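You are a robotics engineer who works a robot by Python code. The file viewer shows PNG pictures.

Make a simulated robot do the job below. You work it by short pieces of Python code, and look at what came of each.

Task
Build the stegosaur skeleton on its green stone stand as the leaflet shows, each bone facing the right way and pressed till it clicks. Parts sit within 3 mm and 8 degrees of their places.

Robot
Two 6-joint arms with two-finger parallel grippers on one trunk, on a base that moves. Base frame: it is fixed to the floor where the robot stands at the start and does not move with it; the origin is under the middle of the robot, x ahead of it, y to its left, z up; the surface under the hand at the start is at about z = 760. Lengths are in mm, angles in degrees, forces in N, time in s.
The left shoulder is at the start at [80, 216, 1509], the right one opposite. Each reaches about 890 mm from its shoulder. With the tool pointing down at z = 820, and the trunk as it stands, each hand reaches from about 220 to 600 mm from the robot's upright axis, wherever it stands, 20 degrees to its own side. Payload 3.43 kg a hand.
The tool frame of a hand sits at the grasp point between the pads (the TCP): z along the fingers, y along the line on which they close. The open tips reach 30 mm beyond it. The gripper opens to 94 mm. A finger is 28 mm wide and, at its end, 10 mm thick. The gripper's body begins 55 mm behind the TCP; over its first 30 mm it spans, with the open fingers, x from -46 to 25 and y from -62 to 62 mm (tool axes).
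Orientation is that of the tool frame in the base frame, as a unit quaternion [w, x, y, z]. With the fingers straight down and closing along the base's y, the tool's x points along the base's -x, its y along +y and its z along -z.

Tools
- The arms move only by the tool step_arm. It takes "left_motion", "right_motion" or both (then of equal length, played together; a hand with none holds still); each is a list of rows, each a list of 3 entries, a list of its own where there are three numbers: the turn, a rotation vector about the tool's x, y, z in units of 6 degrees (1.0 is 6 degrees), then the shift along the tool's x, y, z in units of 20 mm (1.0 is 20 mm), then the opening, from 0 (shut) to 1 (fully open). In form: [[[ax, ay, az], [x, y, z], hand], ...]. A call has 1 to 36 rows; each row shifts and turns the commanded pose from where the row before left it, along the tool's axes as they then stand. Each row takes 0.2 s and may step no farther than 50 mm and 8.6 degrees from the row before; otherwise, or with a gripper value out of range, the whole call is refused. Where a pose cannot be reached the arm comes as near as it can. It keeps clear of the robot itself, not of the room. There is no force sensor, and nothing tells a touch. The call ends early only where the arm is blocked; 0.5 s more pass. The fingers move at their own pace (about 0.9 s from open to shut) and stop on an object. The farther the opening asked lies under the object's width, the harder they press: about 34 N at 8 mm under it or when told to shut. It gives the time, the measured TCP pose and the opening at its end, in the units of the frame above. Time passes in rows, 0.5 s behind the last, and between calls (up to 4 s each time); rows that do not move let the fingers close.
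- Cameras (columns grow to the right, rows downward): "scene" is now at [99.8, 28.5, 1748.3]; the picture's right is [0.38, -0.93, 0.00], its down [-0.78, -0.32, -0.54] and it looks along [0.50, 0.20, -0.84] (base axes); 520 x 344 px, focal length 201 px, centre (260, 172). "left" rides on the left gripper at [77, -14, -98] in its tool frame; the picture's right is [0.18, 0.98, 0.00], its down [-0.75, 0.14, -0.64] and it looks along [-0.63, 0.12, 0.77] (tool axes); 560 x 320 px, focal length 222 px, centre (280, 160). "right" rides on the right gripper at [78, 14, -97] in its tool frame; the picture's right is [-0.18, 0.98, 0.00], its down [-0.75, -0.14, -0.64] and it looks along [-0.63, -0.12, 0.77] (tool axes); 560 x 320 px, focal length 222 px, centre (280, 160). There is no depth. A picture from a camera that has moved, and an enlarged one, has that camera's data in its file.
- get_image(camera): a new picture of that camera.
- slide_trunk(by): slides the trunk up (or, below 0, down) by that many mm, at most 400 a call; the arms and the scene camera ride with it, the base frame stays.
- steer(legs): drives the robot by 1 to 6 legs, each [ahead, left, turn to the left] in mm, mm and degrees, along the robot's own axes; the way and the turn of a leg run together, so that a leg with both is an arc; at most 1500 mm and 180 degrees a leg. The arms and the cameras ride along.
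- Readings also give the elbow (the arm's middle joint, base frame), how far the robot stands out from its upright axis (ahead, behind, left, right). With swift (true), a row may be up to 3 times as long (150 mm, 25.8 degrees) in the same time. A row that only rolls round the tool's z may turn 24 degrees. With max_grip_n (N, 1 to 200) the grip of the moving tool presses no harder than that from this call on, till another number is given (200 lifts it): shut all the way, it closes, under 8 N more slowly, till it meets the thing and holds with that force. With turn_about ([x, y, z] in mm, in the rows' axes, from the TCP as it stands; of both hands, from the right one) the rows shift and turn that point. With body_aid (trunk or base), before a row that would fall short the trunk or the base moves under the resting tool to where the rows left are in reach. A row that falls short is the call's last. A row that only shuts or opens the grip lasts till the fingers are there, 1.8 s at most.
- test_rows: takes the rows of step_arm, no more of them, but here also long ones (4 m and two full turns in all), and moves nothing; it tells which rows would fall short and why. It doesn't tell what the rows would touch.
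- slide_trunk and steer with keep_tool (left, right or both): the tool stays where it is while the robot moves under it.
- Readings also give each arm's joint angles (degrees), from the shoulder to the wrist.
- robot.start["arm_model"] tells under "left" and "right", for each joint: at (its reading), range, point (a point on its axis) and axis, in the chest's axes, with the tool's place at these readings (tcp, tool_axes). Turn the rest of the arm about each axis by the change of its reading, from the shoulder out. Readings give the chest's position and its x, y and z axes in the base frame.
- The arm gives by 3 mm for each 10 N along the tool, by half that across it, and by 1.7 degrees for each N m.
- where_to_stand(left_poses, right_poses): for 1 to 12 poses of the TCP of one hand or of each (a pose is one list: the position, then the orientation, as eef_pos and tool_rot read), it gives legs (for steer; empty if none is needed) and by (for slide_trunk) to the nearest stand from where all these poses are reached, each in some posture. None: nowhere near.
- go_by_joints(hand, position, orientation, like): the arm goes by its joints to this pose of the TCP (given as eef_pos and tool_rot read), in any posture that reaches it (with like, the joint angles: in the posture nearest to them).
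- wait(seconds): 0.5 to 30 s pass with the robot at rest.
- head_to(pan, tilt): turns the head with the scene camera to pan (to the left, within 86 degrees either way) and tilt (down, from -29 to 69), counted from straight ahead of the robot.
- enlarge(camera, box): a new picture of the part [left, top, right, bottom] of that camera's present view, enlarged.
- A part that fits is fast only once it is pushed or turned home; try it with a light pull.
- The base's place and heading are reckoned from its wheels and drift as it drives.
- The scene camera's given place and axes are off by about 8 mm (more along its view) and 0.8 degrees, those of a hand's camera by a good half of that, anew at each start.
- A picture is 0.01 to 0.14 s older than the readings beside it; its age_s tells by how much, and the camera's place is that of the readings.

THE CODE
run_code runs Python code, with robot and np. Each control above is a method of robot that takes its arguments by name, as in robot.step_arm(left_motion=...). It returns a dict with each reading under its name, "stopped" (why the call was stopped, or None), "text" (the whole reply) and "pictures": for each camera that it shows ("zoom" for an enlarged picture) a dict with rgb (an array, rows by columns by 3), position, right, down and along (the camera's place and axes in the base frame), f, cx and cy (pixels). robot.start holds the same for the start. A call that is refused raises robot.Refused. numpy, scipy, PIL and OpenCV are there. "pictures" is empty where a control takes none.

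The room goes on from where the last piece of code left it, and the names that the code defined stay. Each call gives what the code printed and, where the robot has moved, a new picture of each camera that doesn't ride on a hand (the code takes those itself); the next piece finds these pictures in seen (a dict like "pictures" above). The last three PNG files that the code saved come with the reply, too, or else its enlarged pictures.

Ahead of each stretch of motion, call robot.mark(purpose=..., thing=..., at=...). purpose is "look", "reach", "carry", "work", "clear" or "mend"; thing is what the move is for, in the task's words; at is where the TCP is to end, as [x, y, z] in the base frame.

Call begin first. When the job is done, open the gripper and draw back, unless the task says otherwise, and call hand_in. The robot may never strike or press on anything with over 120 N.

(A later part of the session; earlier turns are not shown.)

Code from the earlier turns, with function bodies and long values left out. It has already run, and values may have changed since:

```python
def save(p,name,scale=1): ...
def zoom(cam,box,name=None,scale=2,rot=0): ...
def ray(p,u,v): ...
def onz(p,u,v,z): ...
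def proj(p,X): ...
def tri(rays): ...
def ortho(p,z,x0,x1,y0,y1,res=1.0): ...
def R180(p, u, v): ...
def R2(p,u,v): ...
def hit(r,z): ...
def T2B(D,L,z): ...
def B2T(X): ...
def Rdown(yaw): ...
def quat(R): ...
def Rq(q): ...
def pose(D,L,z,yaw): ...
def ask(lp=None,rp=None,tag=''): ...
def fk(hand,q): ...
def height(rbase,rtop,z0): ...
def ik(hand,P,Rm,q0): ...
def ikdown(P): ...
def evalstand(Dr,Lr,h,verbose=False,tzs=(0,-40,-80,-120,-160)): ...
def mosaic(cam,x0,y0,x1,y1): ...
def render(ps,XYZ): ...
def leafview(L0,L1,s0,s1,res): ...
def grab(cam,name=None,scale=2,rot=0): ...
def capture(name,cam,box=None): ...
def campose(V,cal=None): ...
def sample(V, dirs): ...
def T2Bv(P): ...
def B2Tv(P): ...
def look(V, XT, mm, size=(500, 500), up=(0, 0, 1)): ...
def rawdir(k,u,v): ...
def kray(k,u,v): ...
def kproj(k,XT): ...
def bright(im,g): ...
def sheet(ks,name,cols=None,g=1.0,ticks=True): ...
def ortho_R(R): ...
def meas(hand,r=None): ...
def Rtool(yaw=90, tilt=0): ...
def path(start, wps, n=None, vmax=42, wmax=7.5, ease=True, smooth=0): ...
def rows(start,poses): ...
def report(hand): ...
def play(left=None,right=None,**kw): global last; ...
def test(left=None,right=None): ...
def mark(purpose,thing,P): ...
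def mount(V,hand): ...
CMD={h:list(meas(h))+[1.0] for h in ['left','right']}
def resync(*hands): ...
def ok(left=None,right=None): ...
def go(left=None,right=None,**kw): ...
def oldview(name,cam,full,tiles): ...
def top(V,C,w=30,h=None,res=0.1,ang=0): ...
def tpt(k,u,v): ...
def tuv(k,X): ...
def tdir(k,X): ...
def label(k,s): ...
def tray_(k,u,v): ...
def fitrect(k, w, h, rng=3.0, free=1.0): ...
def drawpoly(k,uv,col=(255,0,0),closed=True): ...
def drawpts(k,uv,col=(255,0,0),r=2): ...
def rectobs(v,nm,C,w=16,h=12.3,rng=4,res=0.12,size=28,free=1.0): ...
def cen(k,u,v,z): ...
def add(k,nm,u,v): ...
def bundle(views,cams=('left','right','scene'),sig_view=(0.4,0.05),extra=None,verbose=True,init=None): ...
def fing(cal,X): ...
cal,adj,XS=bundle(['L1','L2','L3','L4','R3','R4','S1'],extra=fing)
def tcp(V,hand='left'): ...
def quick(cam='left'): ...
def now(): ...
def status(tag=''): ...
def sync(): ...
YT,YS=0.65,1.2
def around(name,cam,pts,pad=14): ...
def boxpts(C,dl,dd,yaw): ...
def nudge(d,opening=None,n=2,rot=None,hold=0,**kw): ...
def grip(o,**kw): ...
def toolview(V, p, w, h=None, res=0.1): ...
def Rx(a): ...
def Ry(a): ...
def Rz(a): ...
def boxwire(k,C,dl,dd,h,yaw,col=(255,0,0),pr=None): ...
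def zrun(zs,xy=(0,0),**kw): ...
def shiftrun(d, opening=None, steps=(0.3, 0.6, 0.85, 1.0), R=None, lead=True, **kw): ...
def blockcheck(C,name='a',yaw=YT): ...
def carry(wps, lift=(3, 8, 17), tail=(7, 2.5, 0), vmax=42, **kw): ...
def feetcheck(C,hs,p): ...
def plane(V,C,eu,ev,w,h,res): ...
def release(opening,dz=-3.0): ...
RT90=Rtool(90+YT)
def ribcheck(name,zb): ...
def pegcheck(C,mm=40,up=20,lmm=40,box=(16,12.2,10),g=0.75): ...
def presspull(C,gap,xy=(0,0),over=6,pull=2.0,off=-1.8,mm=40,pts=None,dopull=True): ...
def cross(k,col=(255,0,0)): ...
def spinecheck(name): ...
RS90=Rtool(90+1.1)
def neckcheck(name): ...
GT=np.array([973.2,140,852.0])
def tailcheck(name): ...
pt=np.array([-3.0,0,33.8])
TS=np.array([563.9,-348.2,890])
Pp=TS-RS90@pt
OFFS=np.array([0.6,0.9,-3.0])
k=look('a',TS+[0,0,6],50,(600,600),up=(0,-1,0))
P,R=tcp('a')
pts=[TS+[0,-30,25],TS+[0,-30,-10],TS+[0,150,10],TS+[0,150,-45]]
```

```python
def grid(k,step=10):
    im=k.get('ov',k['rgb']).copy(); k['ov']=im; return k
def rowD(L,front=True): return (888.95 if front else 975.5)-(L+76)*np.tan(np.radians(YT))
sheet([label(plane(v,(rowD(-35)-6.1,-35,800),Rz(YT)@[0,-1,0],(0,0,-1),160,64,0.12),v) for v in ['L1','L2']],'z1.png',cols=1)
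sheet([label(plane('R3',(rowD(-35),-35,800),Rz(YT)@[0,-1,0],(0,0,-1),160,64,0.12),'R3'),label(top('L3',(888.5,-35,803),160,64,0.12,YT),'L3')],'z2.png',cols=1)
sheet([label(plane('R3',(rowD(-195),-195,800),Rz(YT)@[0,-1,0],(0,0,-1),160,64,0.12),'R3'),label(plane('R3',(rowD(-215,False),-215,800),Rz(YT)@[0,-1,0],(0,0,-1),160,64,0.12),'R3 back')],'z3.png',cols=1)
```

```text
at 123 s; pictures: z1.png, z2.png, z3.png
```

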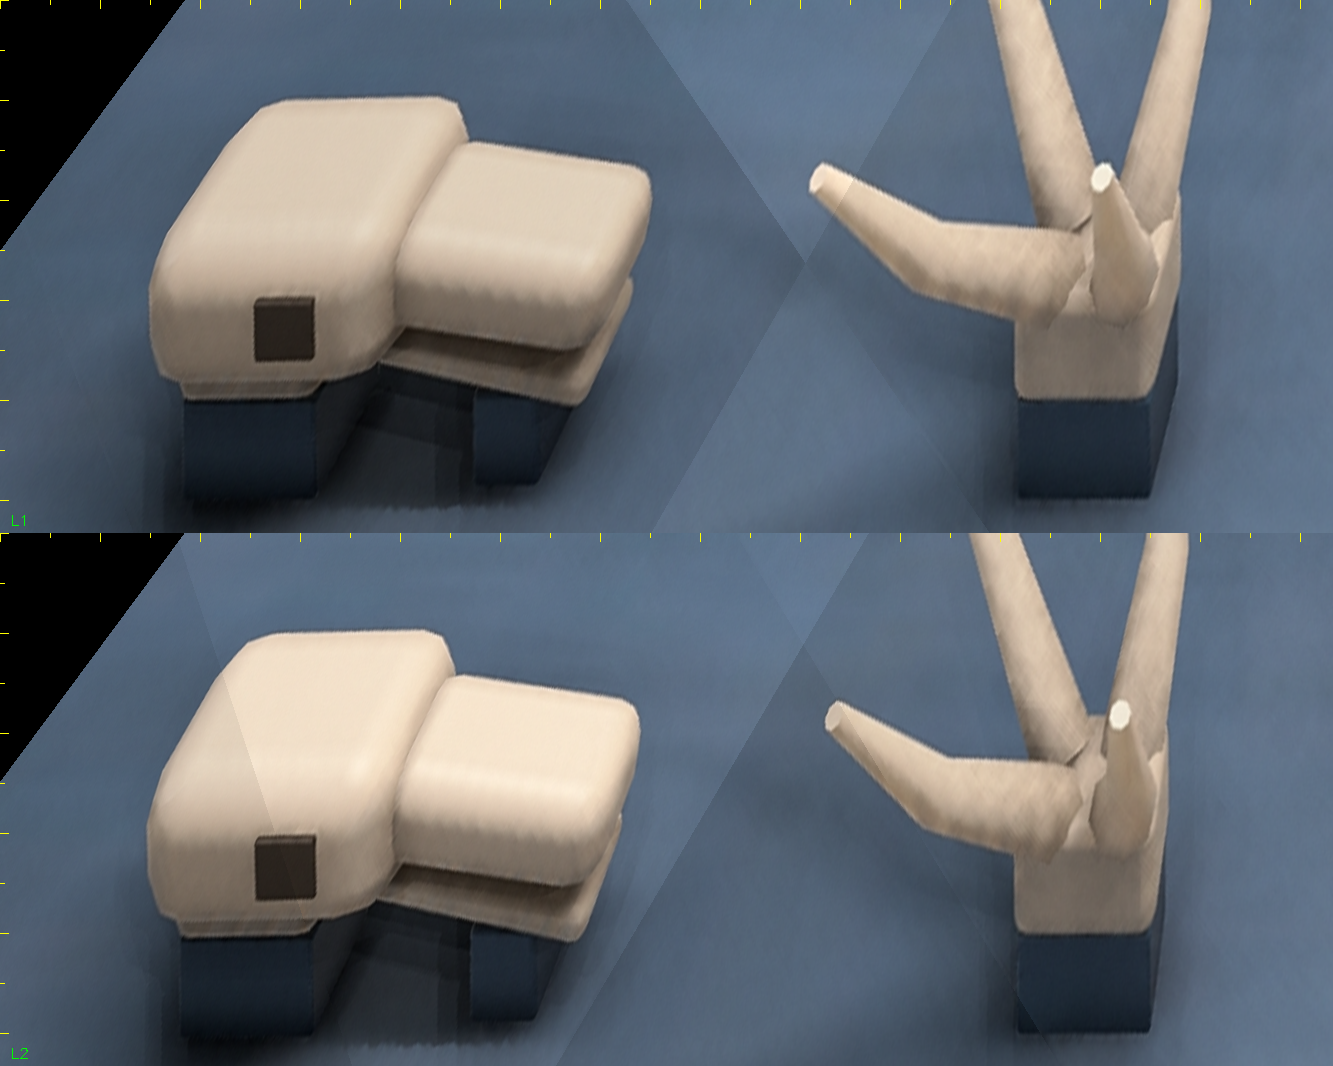

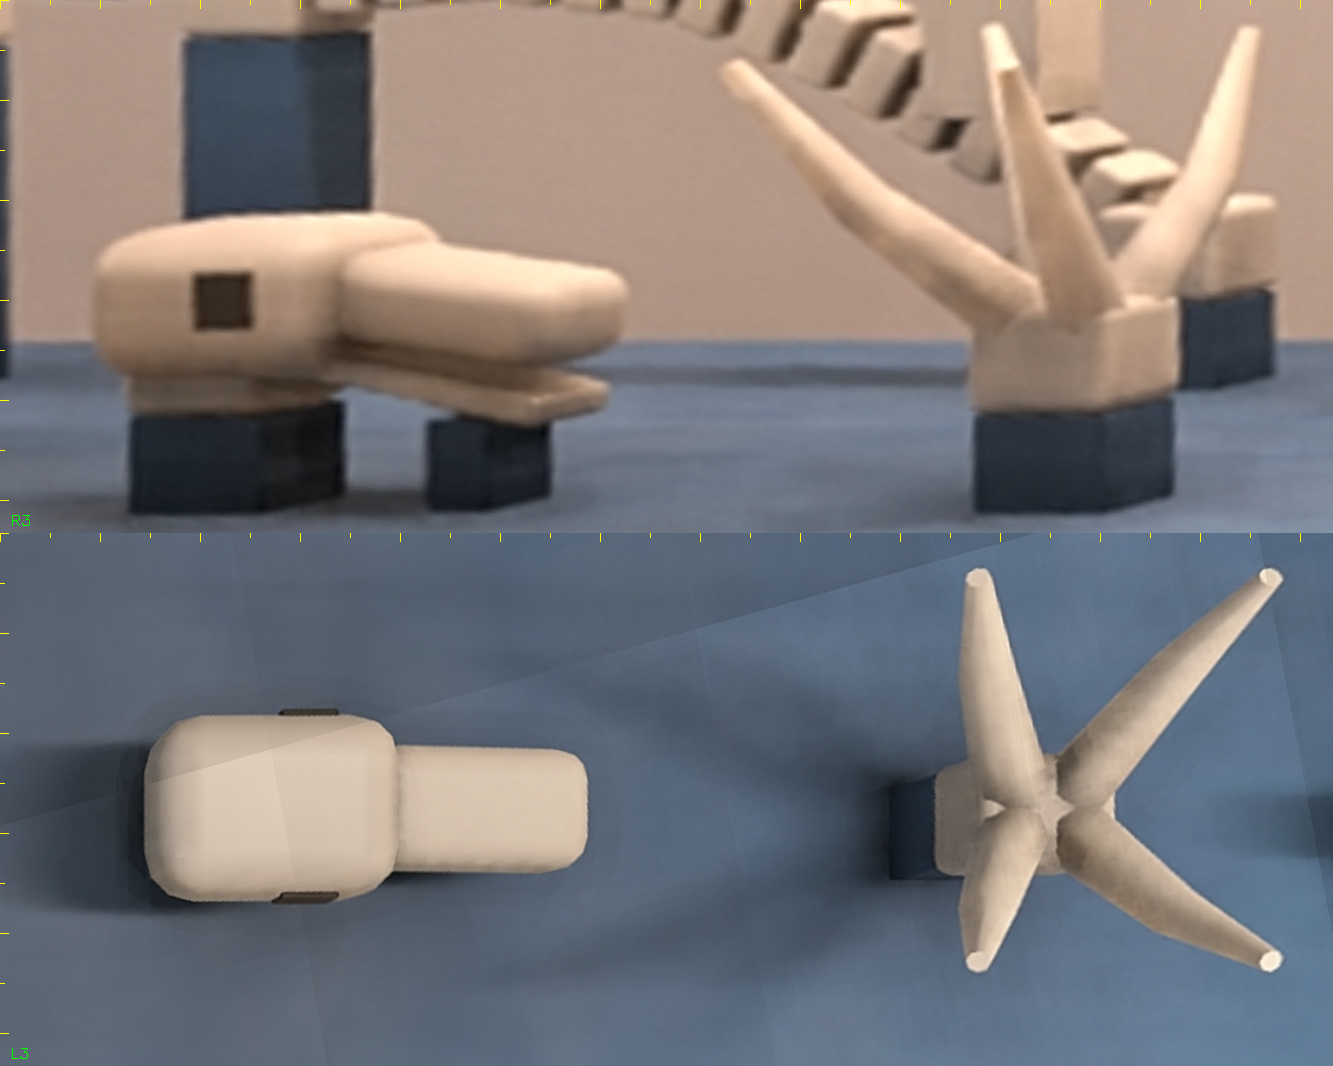

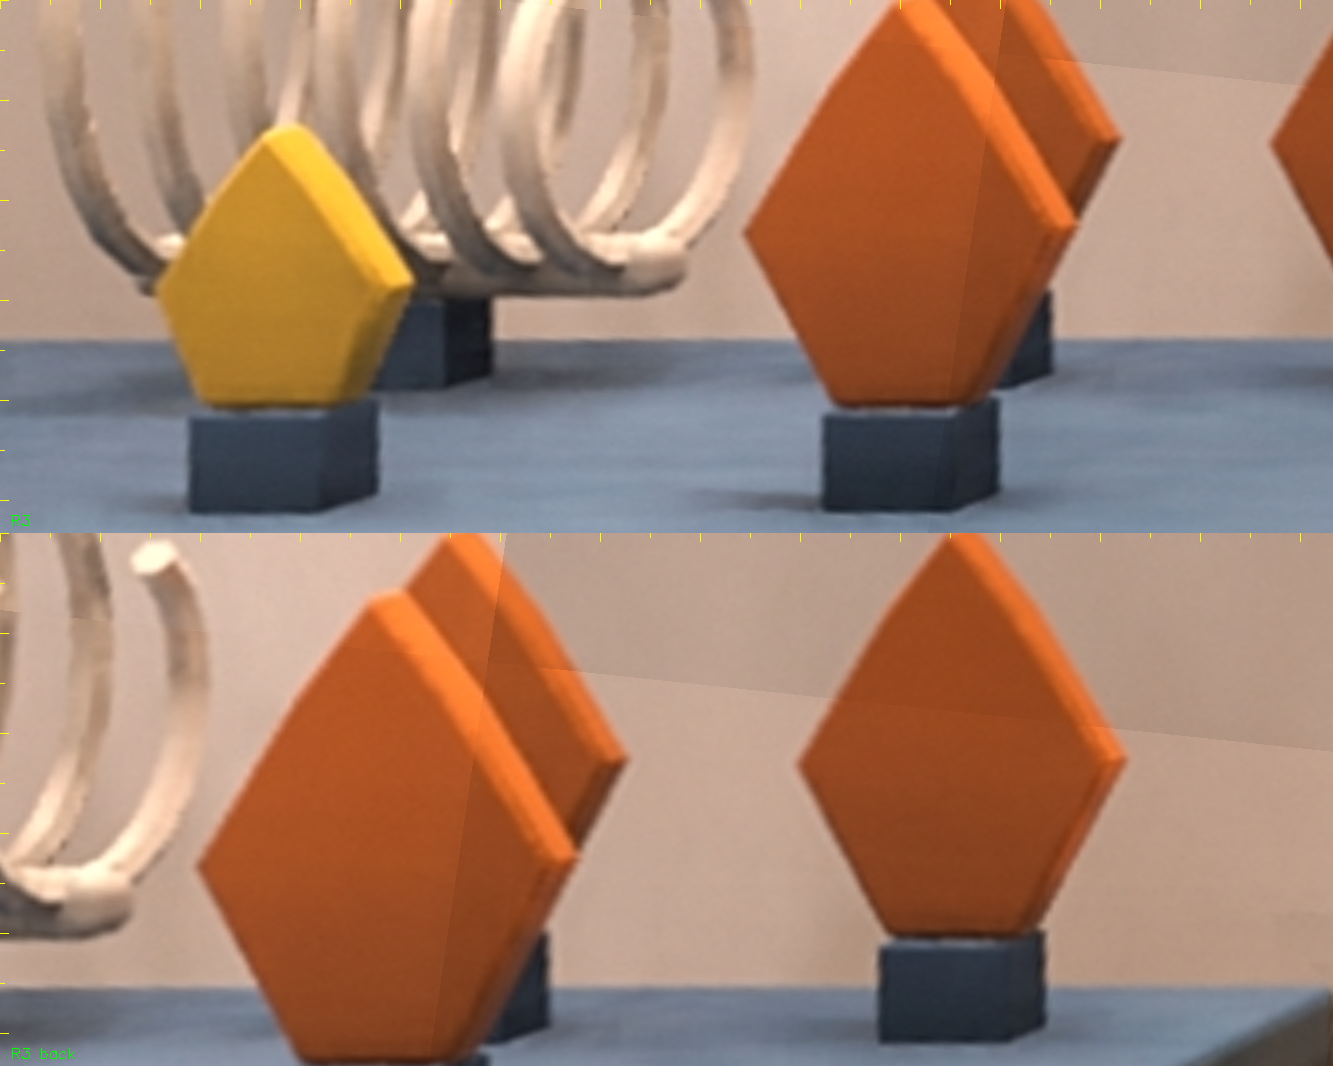

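```python
mark('clear','tail',Pp+[0,0,40])
release(0.34,-2.6)
GK=np.array([888.95,-75.8,817.5]); P,R,o=CMD['left']; OFF=np.array([1.0,0.3,-0.5])
mark('reach','tail spikes',GK)
carry([(P+[25,3,36],R,0.4),((720,-290,950),RT90,0.6),((860,-125,905),RT90,0.64),(GK-OFF+[0,0,50],RT90,0.64)],lift=(6,17,28),tail=(6,0))
capture('L10','left',[215,20,350,200])
def tipcheck(v,z=826.7):
    k=top(v,(888.95,-75.8,z),60,60,0.1,YT); drawpts(k,tuv(k,[XS[n] for n in ['sNL','sNR','sFL','sFR']])); P,R=tcp(v); drawpts(k,tuv(k,P+R@[0,0,P[2]-z]),(0,255,255),3); print('tcp px',tuv(k,P+R@[0,0,P[2]-z])); return k
sheet([tipcheck('L10')],'z1.png')
```

```text
left meas [ 563.06 -345.61  927.7 ] err [ 0.12  0.09 -0.73] rot err [ 0.06 -0.36  0.19] w 31.9 q [-26.9, -15.1, 0.0, 113.0, -0.3, -98.0, -12.5] elbow [ 486.82  -34.92 1125.5 ] trunk [-815.0, 25.0]
 tcp [ 563.34 -346.3   927.05] minus cmd [ 0.4  -0.6  -1.38] rot [ 0.14 -0.36  0.15] w 31.9
17 rows
left meas [887.44 -74.85 867.9 ] err [-0.51  1.25 -0.1 ] rot err [ 0.21 -0.41  0.13] w 60.0 q [51.8, 5.4, 0.0, 81.7, -0.2, -86.7, -91.6] elbow [ 570.07  -90.18 1129.4 ] trunk [-815.0, 25.0]
 tcp [888.48 -74.53 867.4 ] minus cmd [ 0.53  1.57 -0.6 ] rot [ 0.17 -0.36  0.23] w 60.0
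tcp px [286.11 301.98]
at 128 s; pictures: scene, z1.png
```

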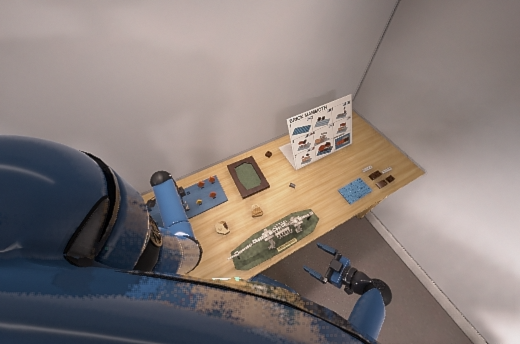

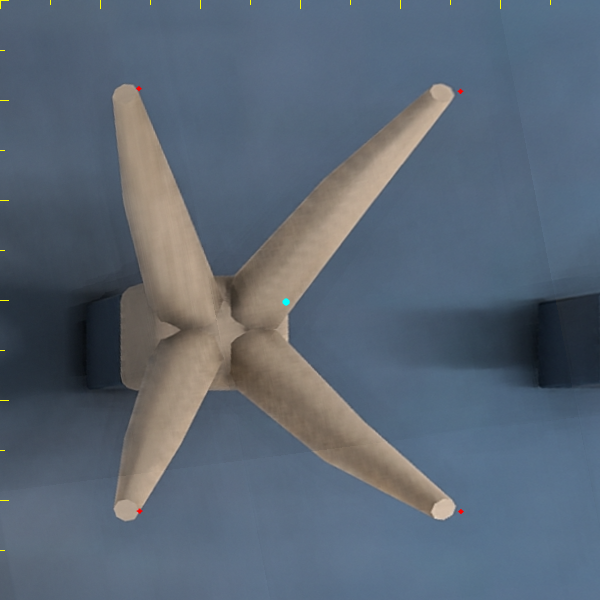

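```python
mark('reach','tail spikes',GK)
shiftrun((0.1,-0.6,-49.0),opening=0.56,steps=(0.25,0.55,0.8,0.95,1.0))
def spikecheck(name,dz=0):
    capture(name,'left',[180,40,380,215]); P,R=tcp(name); around('b','right',[P+[0,35,25],P+[0,-35,-50]],pad=4)
    k=cross(toolview(name,(0,0,-8.7+dz),60,60,0.12)); drawpts(k,tuv(k,[P+R@[x,y,-8.7+dz] for x in (16.1,-16.1) for y in (21.1,-21.1)]))
    return [k,cross(toolview(name,(-9.2,0,34.5+dz),30,60,0.12)),look('b',P+[0,0,-12],90,(600,500))]
sheet(spikecheck('a'),'z1.png')
```

```text
left meas [889.92 -78.06 817.7 ] err [ 1.87 -1.36 -1.3 ] rot err [ 0.1  -0.2   0.13] w 52.6 q [51.6, 8.1, 0.0, 68.9, -0.2, -76.7, -91.3] elbow [ 586.15  -89.64 1131.1 ] trunk [-815.0, 25.0]
 tcp [889.69 -76.86 817.38] minus cmd [ 1.64 -0.16 -1.62] rot [ 0.15 -0.21  0.15] w 52.6
at 129 s; pictures: scene, z1.png
```

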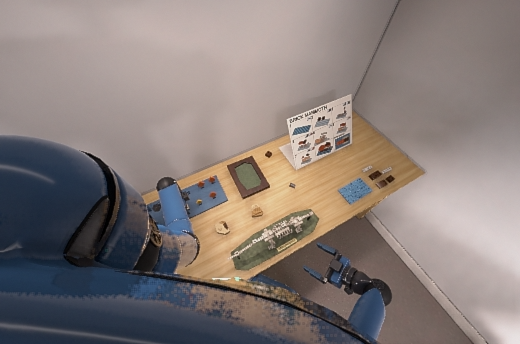

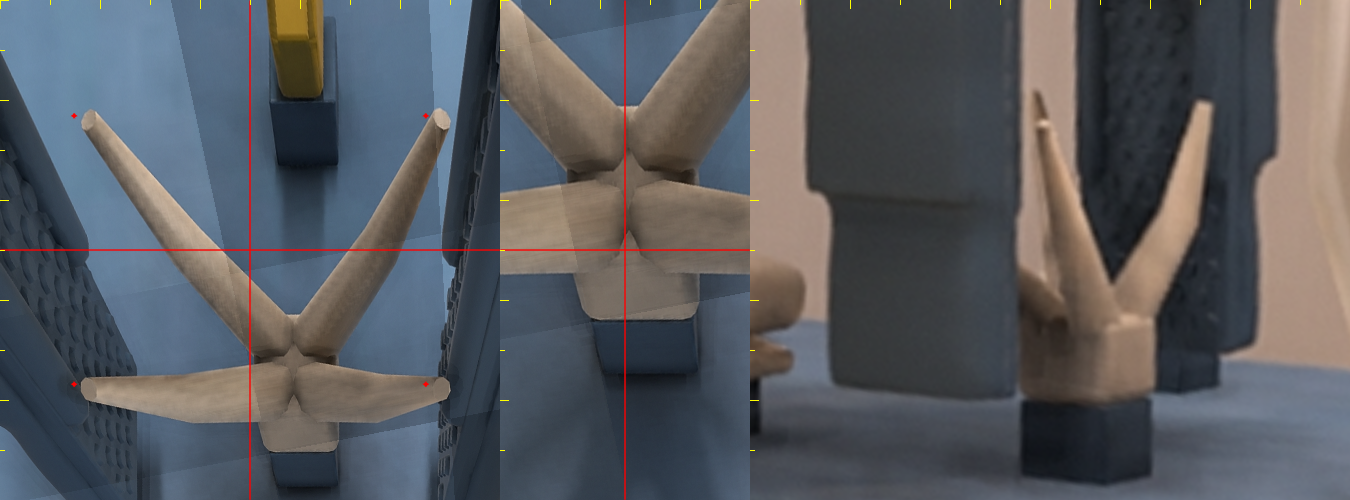

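```python
mark('reach','tail spikes',GK)
nudge((-1.4,0.3,0),opening=0.52)
ks=spikecheck('a'); sheet(ks,'z1.png')
```

```text
left meas [889.08 -75.32 819.  ] err [2.43 1.08 0.  ] rot err [ 0.1  -0.2   0.13] w 48.9 q [51.8, 7.7, 0.0, 69.5, -0.2, -77.0, -91.5] elbow [ 584.49  -86.17 1130.4 ] trunk [-815.0, 25.0]
 tcp [888.93 -76.79 818.06] minus cmd [ 2.28 -0.39 -0.94] rot [ 0.1  -0.25  0.1 ] w 48.9
at 130 s; pictures: scene, z1.png
```

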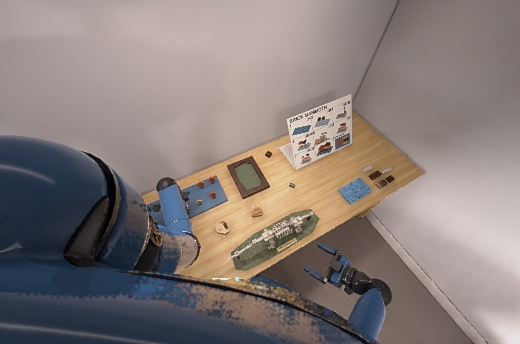

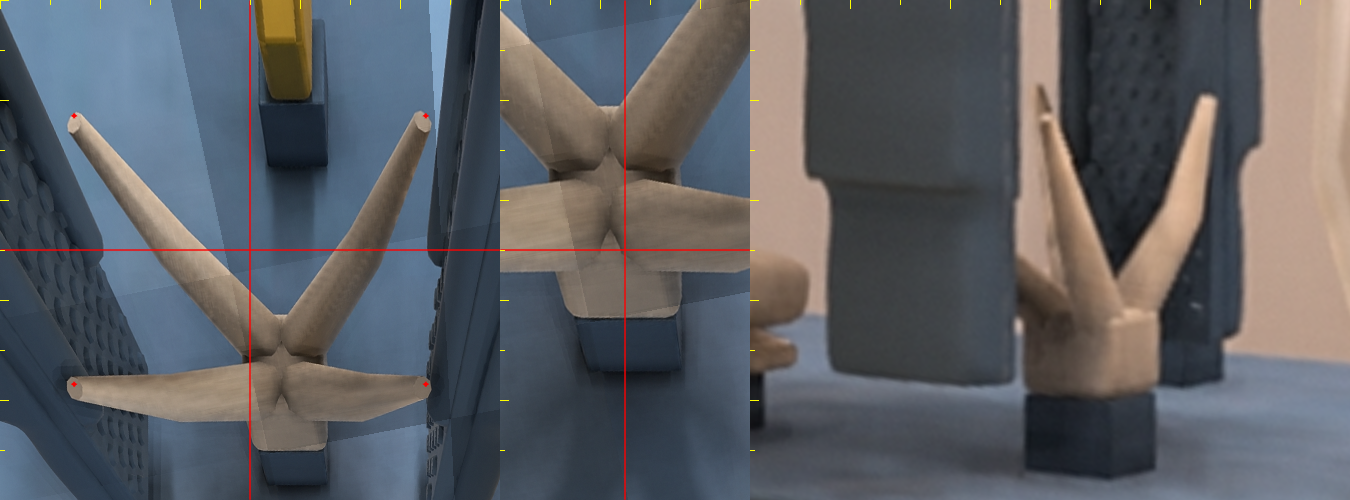

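```python
mark('reach','tail spikes',GK)
grip(0.0,max_grip_n=18); status()
sheet(spikecheck('g0'),'z1.png')
```

```text
left meas [888.45 -75.85 818.5 ] err [ 1.8   0.55 -0.5 ] rot err [ 0.1  -0.2   0.13] w 43.4 q [51.7, 7.6, 0.0, 69.6, -0.2, -77.0, -91.4] elbow [ 586.68  -88.41 1130.6 ] trunk [-815.0, 25.0]
 tcp [888.01 -77.25 818.64] minus cmd [ 1.36 -0.85 -0.36] rot [ 0.11 -0.24  0.16] w 43.4
at 131 s; pictures: scene, z1.png
```

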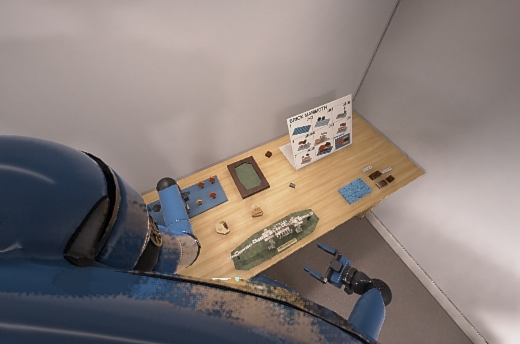

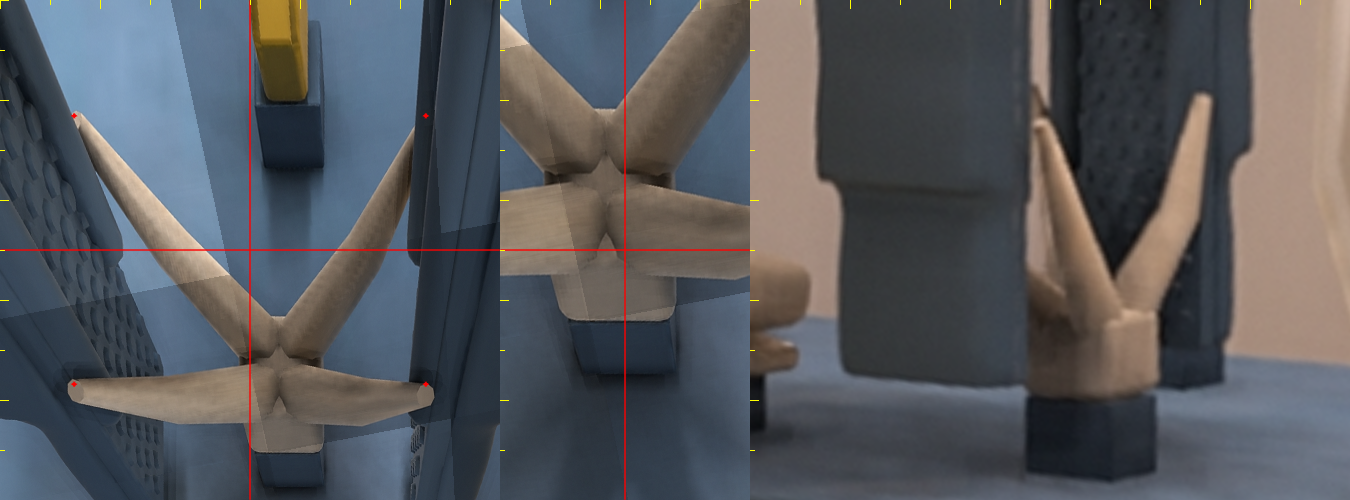

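```python
pk=np.array([-8.9,0.7,34.5]); KS_=np.array([560.8,-218.2,879.0]); Pp=KS_-RS90@pk; OFFS=np.array([0.3,0.3,-1.5])
mark('carry','tail spikes',Pp); R=CMD['left'][1]
carry([((880,-85,895),R,0),((790,-200,935),R,0),((680,-262,950),RS90,0),((600,-232,950),RS90,0),(Pp-OFFS+[4,-2,30],RS90,0),(Pp-OFFS+[0,0,14],RS90,0)],vmax=38)
P,R=now(); print(P+R@pk-KS_)
capture('a','left',[180,20,380,215]); around('b','right',[KS_+[0,30,60],KS_+[0,-30,-25]],pad=4)
k=look('a',KS_+[0,0,6],50,(600,600),up=(0,-1,0)); P,R=tcp('a'); boxwire(k,KS_,16,12.3,21.8,YS); boxwire(k,P+R@(pk-[0,0,11]),16.5,13,11,YS,(0,255,255))
sheet([k,look('b',KS_+[0,0,7],50,(800,600))],'z1.png')
sheet([cross(toolview(v,(0,0,-8.7),60,60,0.12)) for v in ['g0','a']],'z2.png')
```

```text
20 rows
left meas [ 558.82 -209.12  926.8 ] err [-0.81  0.5  -2.2 ] rot err [ 0.11 -0.2  -0.32] w 43.4 q [-14.5, -36.7, 0.0, 126.4, -0.3, -89.8, -25.2] elbow [ 415.97   74.11 1170.7 ] trunk [-815.0, 25.0]
 tcp [ 559.1  -208.68  928.42] minus cmd [-0.53  0.94 -0.58] rot [ 0.11 -0.15 -0.28] w 43.4
[-0.78  0.7  14.9 ]
at 136 s; pictures: scene, z1.png, z2.png
```

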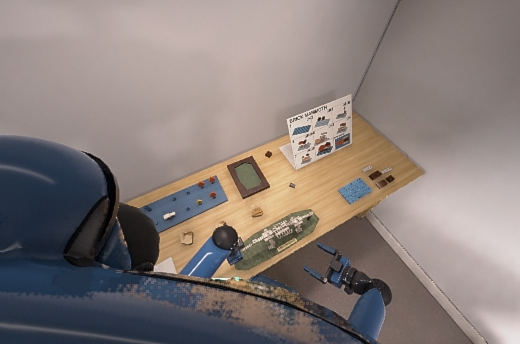

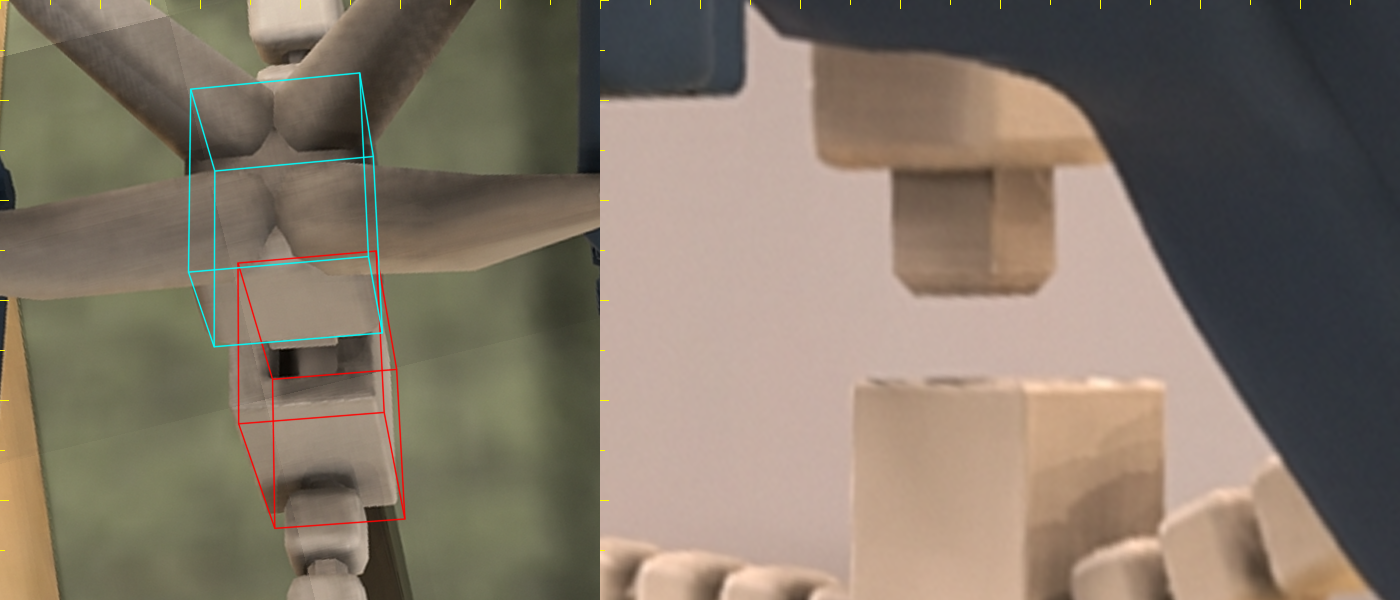

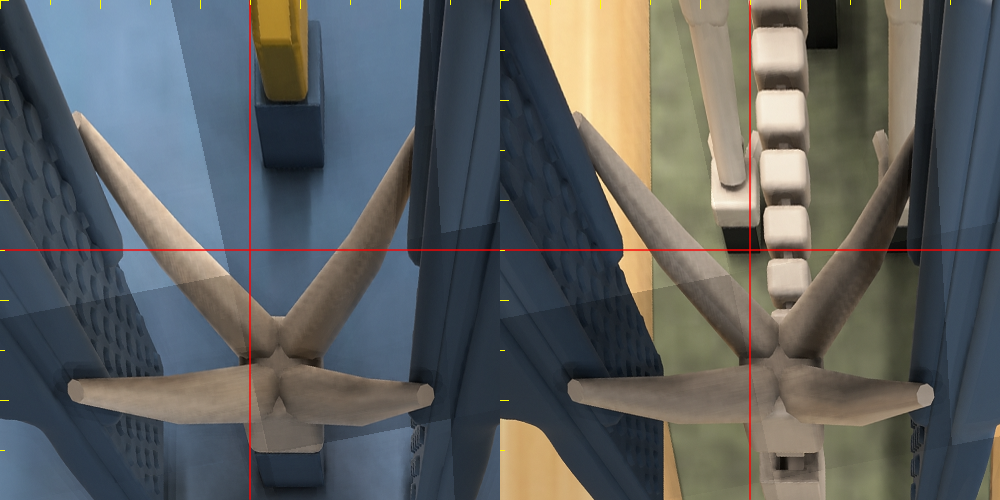

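```python
mark('carry','tail spikes',Pp)
nudge((1.2,-1.5,-3.0))
def spk():
    capture('a','left',[235,90,325,190]); around('b','right',[KS_+[0,15,25],KS_+[0,-15,-15]],pad=4)
    k=look('a',KS_+[0,0,6],50,(600,600),up=(0,-1,0)); P,R=tcp('a'); boxwire(k,KS_,16,12.3,21.8,YS); print(P+R@pk-KS_)
    sheet([k,look('b',KS_+[0,0,7],50,(800,600))],'z1.png')
spk()
```

```text
left meas [ 560.83 -210.6   924.7 ] err [ 0.    0.51 -1.3 ] rot err [ 0.11 -0.2  -0.32] w 43.4 q [-14.3, -36.2, 0.0, 125.5, -0.3, -89.4, -25.4] elbow [ 418.92   72.05 1173.7 ] trunk [-815.0, 25.0]
 tcp [ 560.7  -210.95  923.77] minus cmd [-0.13  0.17 -2.23] rot [ 0.16 -0.21 -0.29] w 43.4
[ 0.85 -1.54 10.25]
at 137 s; pictures: scene, z1.png
```

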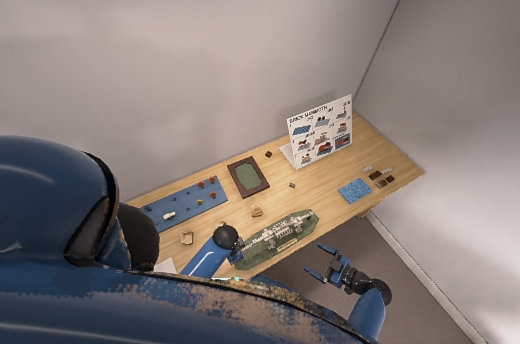

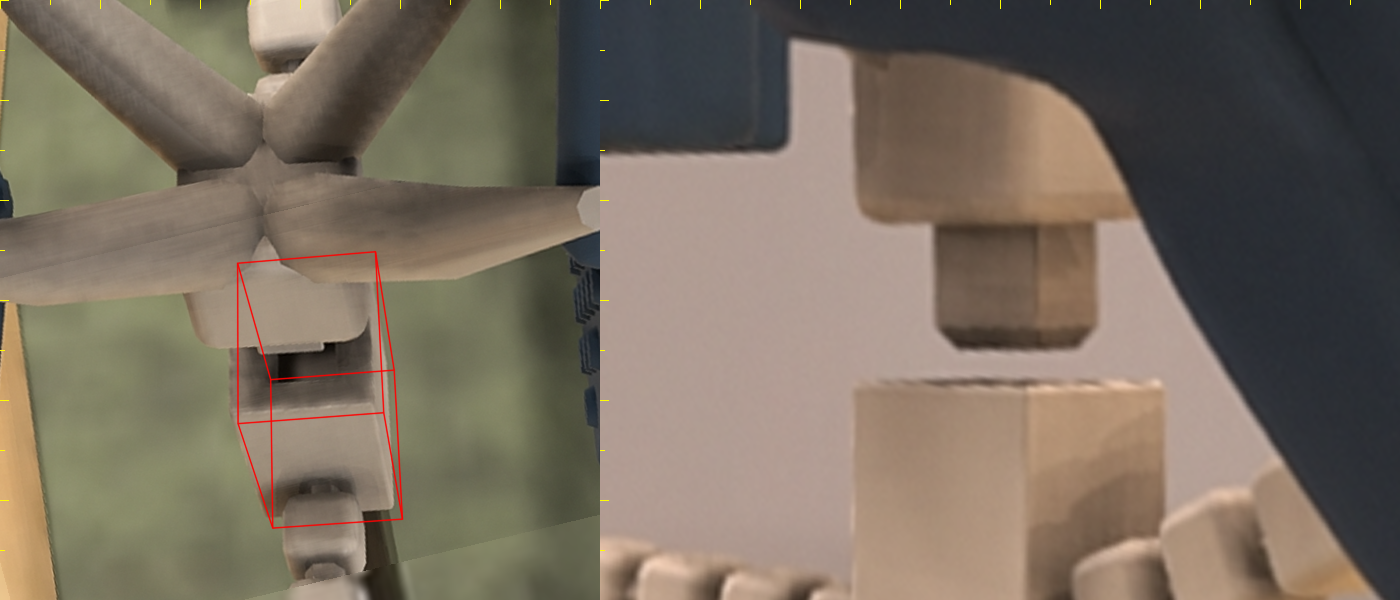

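```python
mark('work','tail spikes',Pp)
pts=[KS_+[0,30,55],KS_+[0,-20,-20]]
P,R,o=CMD['left']
go(left=[[P+[-0.1,0.3,z],R,o] for z in (-2.5,-5.5,-8.5,-11,-13.5,-15.7)],max_grip_n=25); status()
around('b','right',pts,pad=4); capture('a','left',[180,20,380,215])
sheet([look('b',KS_+[0,0,7],50,(800,500)),cross(toolview('a',(0,0,-8.7),60,60,0.12))],'z1.png')
```

```text
left meas [ 560.11 -210.07  914.7 ] err [-0.62  0.75  4.4 ] rot err [ 0.05 -0.1   0.35] w 42.9 q [-13.9, -35.9, 0.0, 123.6, -0.1, -87.6, -25.3] elbow [ 418.17   71.36 1169.1 ] trunk [-815.0, 25.0]
 tcp [ 560.01 -210.38  913.7 ] minus cmd [-0.72  0.43  3.4 ] rot [-0.03 -0.12  0.2 ] w 42.9
at 138 s; pictures: scene, z1.png
```

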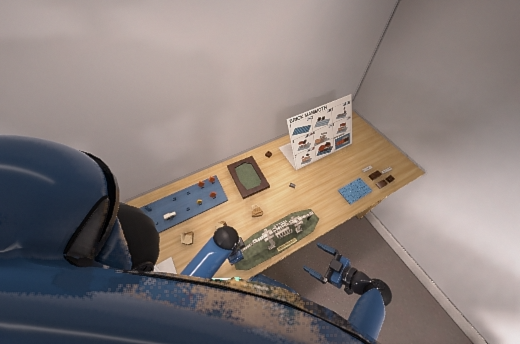

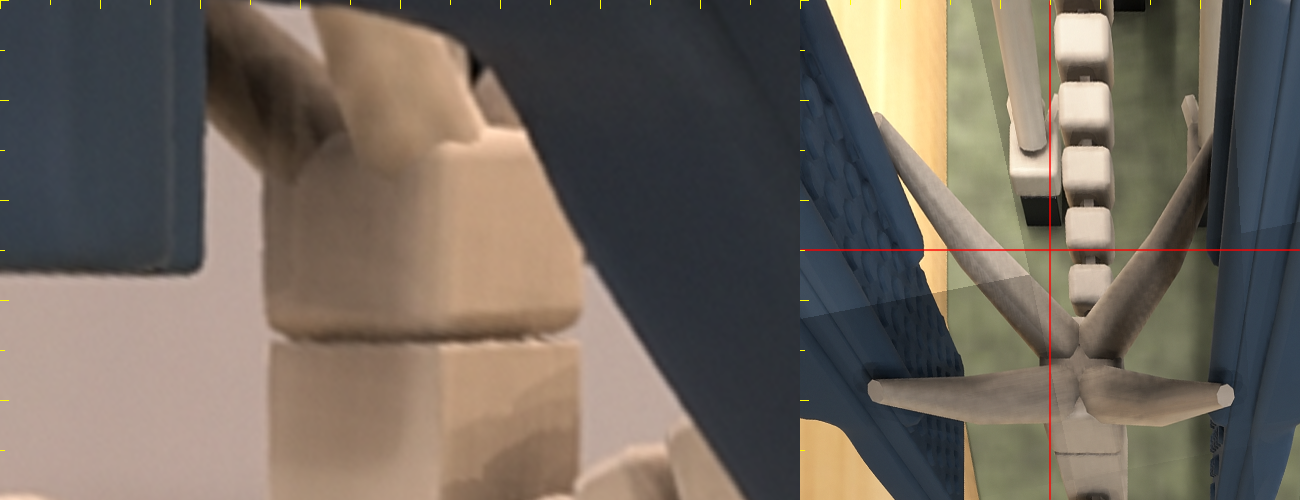

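```python
mark('work','tail spikes',Pp)
zrun([4.5,7.9]); around('c','right',pts,pad=4)
sheet([label(look(v,KS_+[0,0,7],44,(700,500)),v) for v in 'bc'],'z1.png')
```

```text
left meas [ 560.61 -210.57  915.  ] err [-0.12  0.25 -3.2 ] rot err [0.15 0.21 0.19] w 43.0 q [-13.5, -35.9, 0.0, 123.8, 0.1, -88.3, -25.8] elbow [ 419.91   70.69 1168.  ] trunk [-815.0, 25.0]
 tcp [ 561.2  -210.56  913.97] minus cmd [ 0.48  0.26 -4.23] rot [0.22 0.23 0.19] w 43.0
at 139 s; pictures: scene, z1.png
```

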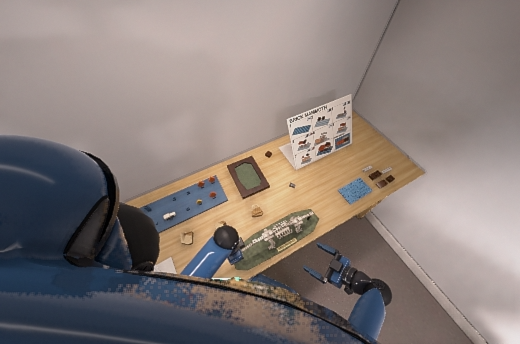

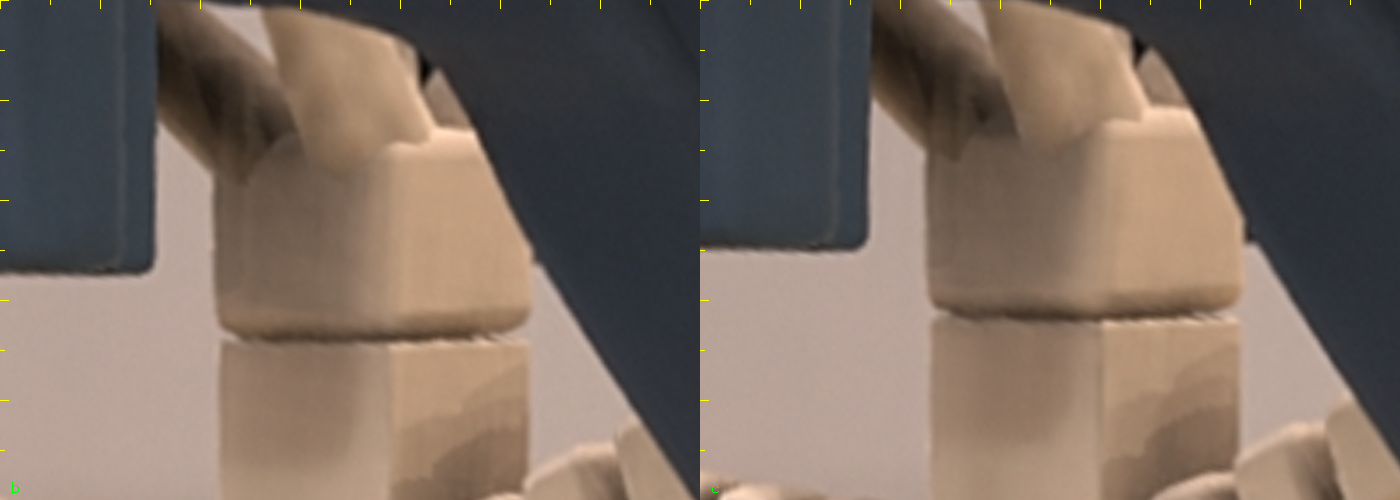

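```python
mark('clear','tail spikes',Pp+[0,0,50])
release(0.66,-2.2)
GU=np.array([887.9,13.5,817.3]); P,R,o=CMD['left']; OFF=np.array([1.3,0.0,-0.8])
mark('reach','skull',GU)
carry([(P+[30,-16,52],R,0.66),((690,-255,960),RT90,0.6),((800,-180,935),RT90,0.5),((875,-30,890),RT90,0.48),(GU-OFF+[0,0,28],RT90,0.48)],lift=(7,22,38,48),tail=(6,0),max_grip_n=200)
capture('L11','left',[215,40,350,200])
k=top('L11',(887.9,5,800),70,40,0.07,YT); drawpoly(k,tuv(k,boxpts((887.9,12.5,800),30.3,22,YT))); P,R=tcp('L11'); drawpts(k,tuv(k,P+R@[0,0,P[2]-800]),(0,255,255),3); print(tuv(k,P+R@[0,0,P[2]-800]))
sheet([k],'z1.png')
capture('R7','right',[150,20,440,170]); sheet([look('R7',(564,-400,860),400,(1500,700))],'z2.png')
```

```text
left meas [ 560.47 -210.59  915.  ] err [-0.26  0.23 -1.  ] rot err [ 0.11 -0.2   0.19] w 62.2 q [-13.9, -36.0, 0.0, 123.8, -0.2, -87.8, -25.3] elbow [ 421.93   71.07 1170.2 ] trunk [-815.0, 25.0]
 tcp [ 561.57 -211.43  915.08] minus cmd [ 0.84 -0.62 -0.92] rot [ 0.15 -0.22  0.24] w 62.2
19 rows
left meas [886.11  13.46 845.2 ] err [-0.49 -0.04 -0.9 ] rot err [-0.05  0.1  -0.13] w 45.1 q [64.8, 8.7, 0.0, 73.5, -0.1, -82.3, -104.8] elbow [ 586.77  -70.81 1130.4 ] trunk [-815.0, 25.0]
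 tcp [887.96  13.68 846.56] minus cmd [1.36 0.18 0.46] rot [ 0.01  0.21 -0.18] w 45.1
[375.92 285.6 ]
at 144 s; pictures: scene, z1.png, z2.png
```

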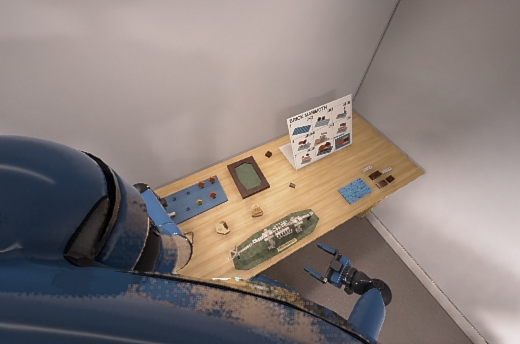

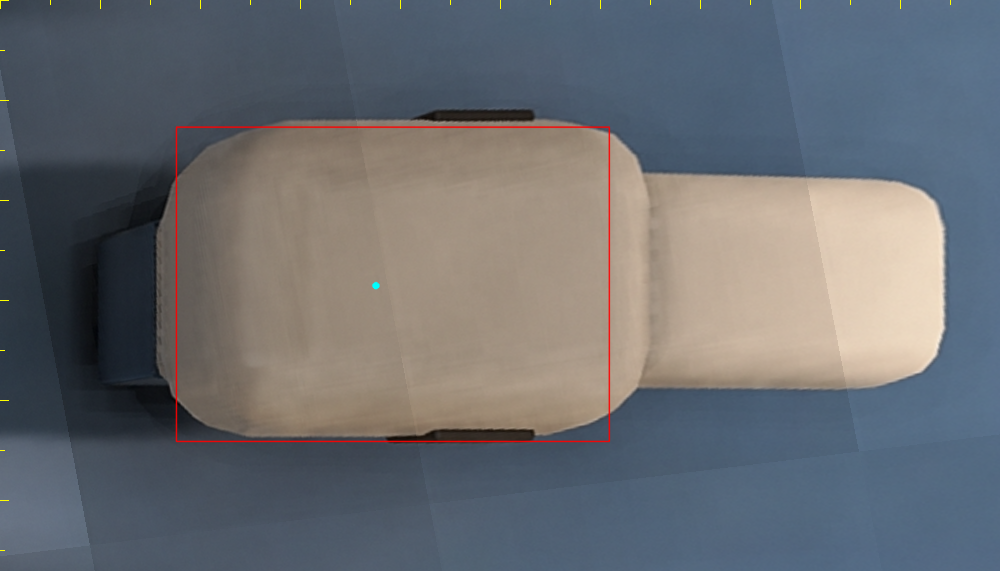

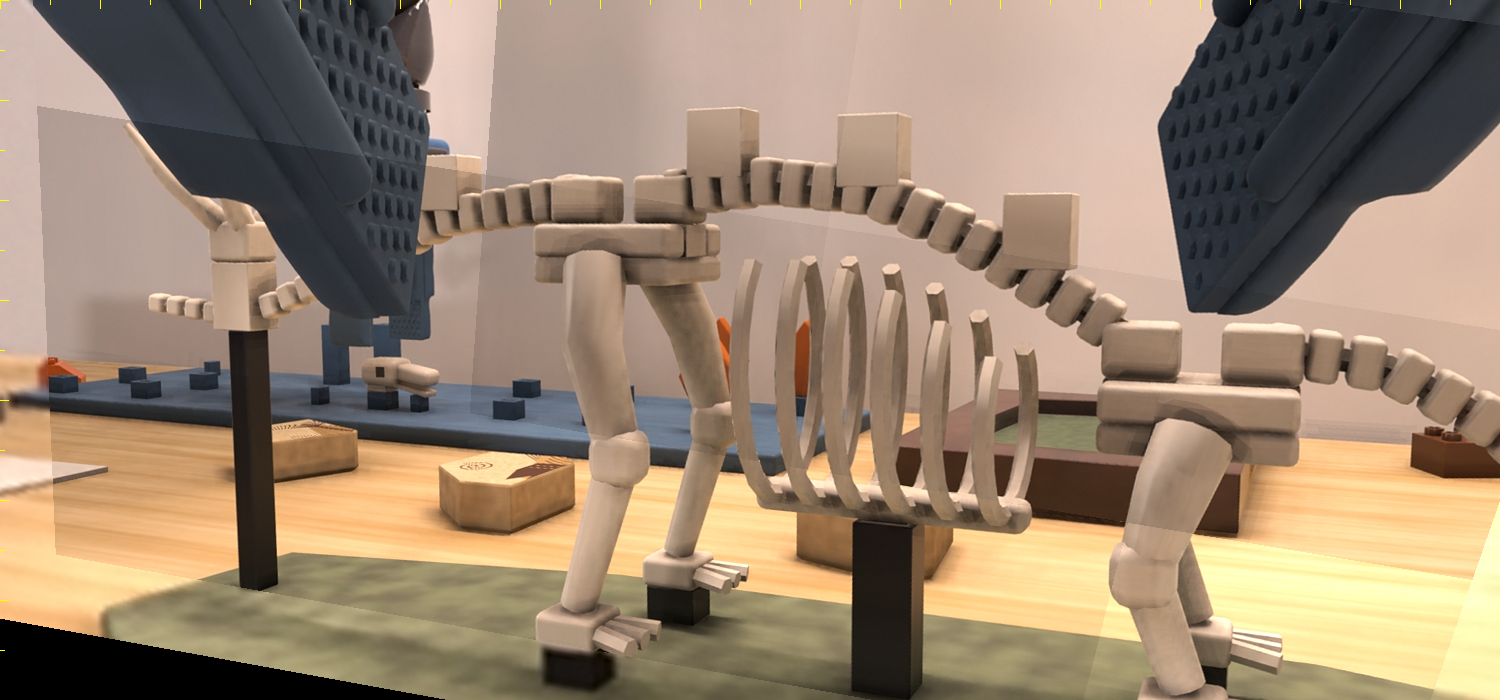

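```python
mark('reach','skull',GU)
shiftrun((0.0,0.0,-28.3),opening=0.36,steps=(0.35,0.72,0.92,1.0))
def skullcheck(name):
    capture(name,'left',[235,70,325,200]); P,R=tcp(name); around('b','right',[P+[0,25,0],P+[0,-35,-50]],pad=4)
    return [cross(toolview(name,(0,0,20),44,50,0.1)),cross(toolview(name,(0,0,33.8),30,50,0.1)),look('b',P+[0,-5,-22],80,(600,500))]
sheet(skullcheck('a'),'z1.png')
```

```text
left meas [886.87  14.15 817.4 ] err [ 0.27  0.65 -0.4 ] rot err [ 0.26 -0.25 -0.02] w 34.1 q [64.8, 10.0, 0.0, 66.2, -0.1, -75.7, -104.8] elbow [ 595.49  -64.58 1134.9 ] trunk [-815.0, 25.0]
 tcp [888.04  13.99 817.38] minus cmd [ 1.44  0.49 -0.42] rot [ 0.2  -0.43 -0.08] w 34.1
at 146 s; pictures: scene, z1.png
```

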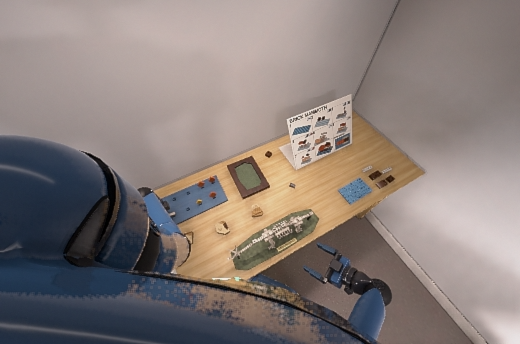

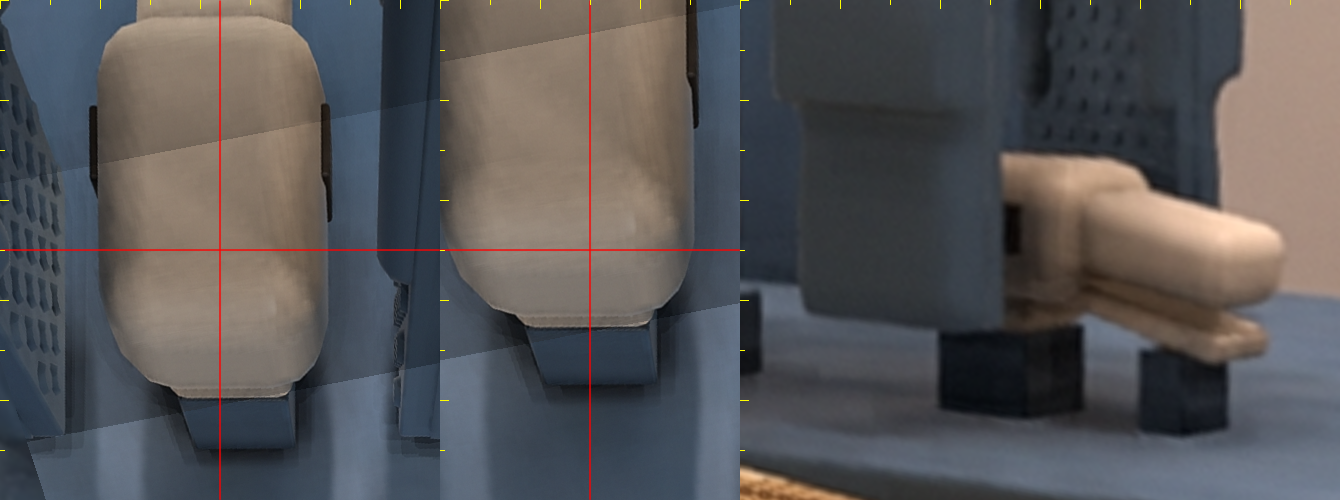

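```python
grip(0.0); status()
ks=skullcheck('g0')
pu=np.array([-0.6,0,33.8]); US=np.array([568.6,-590.6,853.7]); Pp=US-RS90@pu; OFFS=np.array([0.5,0.4,-3.0])
mark('carry','skull',Pp); R=CMD['left'][1]
carry([((882,0,875),R,0),((850,-150,905),R,0),((760,-400,918),RS90,0),((650,-585,922),RS90,0),(Pp-OFFS+[10,0,32],RS90,0),(Pp-OFFS+[0,0,13],RS90,0)],vmax=44)
def sockcheck(C,p,box=(16.5,13,4),h=19.5,mm=50):
    P,R=now(); print('root minus socket',P+R@p-C)
    capture('a','left',[235,60,325,190]); around('b','right',[C+[0,22,30],C+[0,-22,-15]],pad=4)
    k=look('a',C+[0,0,6],mm,(600,600),up=(0,-1,0)); P,R=tcp('a'); boxwire(k,C,16,12.3,h,YS); boxwire(k,P+R@(p-[0,0,box[2]]),*box,YS,(0,255,255))
    sheet([k,look('b',C+[0,0,7],50,(800,600))],'z1.png')
sockcheck(US,pu)
```

```text
left meas [887.01  14.17 817.2 ] err [ 0.41  0.67 -0.6 ] rot err [ 0.26 -0.25 -0.02] w 20.8 q [64.8, 10.0, 0.0, 66.2, -0.1, -75.7, -104.8] elbow [ 595.49  -64.58 1134.9 ] trunk [-815.0, 25.0]
 tcp [888.22  13.95 817.18] minus cmd [ 1.62  0.45 -0.62] rot [ 0.2  -0.41 -0.08] w 20.8
25 rows
left meas [ 570.05 -589.01  900.7 ] err [ 1.97  1.39 -2.8 ] rot err [ 0.21 -0.15  0.19] w 20.7 q [-32.7, 25.5, 0.0, 58.9, -0.1, -84.6, -6.7] elbow [ 525.16 -280.   1171.1 ] trunk [-815.0, 25.0]
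 tcp [ 569.43 -589.4   900.65] minus cmd [ 1.34  1.   -2.85] rot [ 0.15 -0.06 -0.04] w 20.7
root minus socket [ 0.87  0.69 13.15]
at 152 s; pictures: scene, z1.png
```

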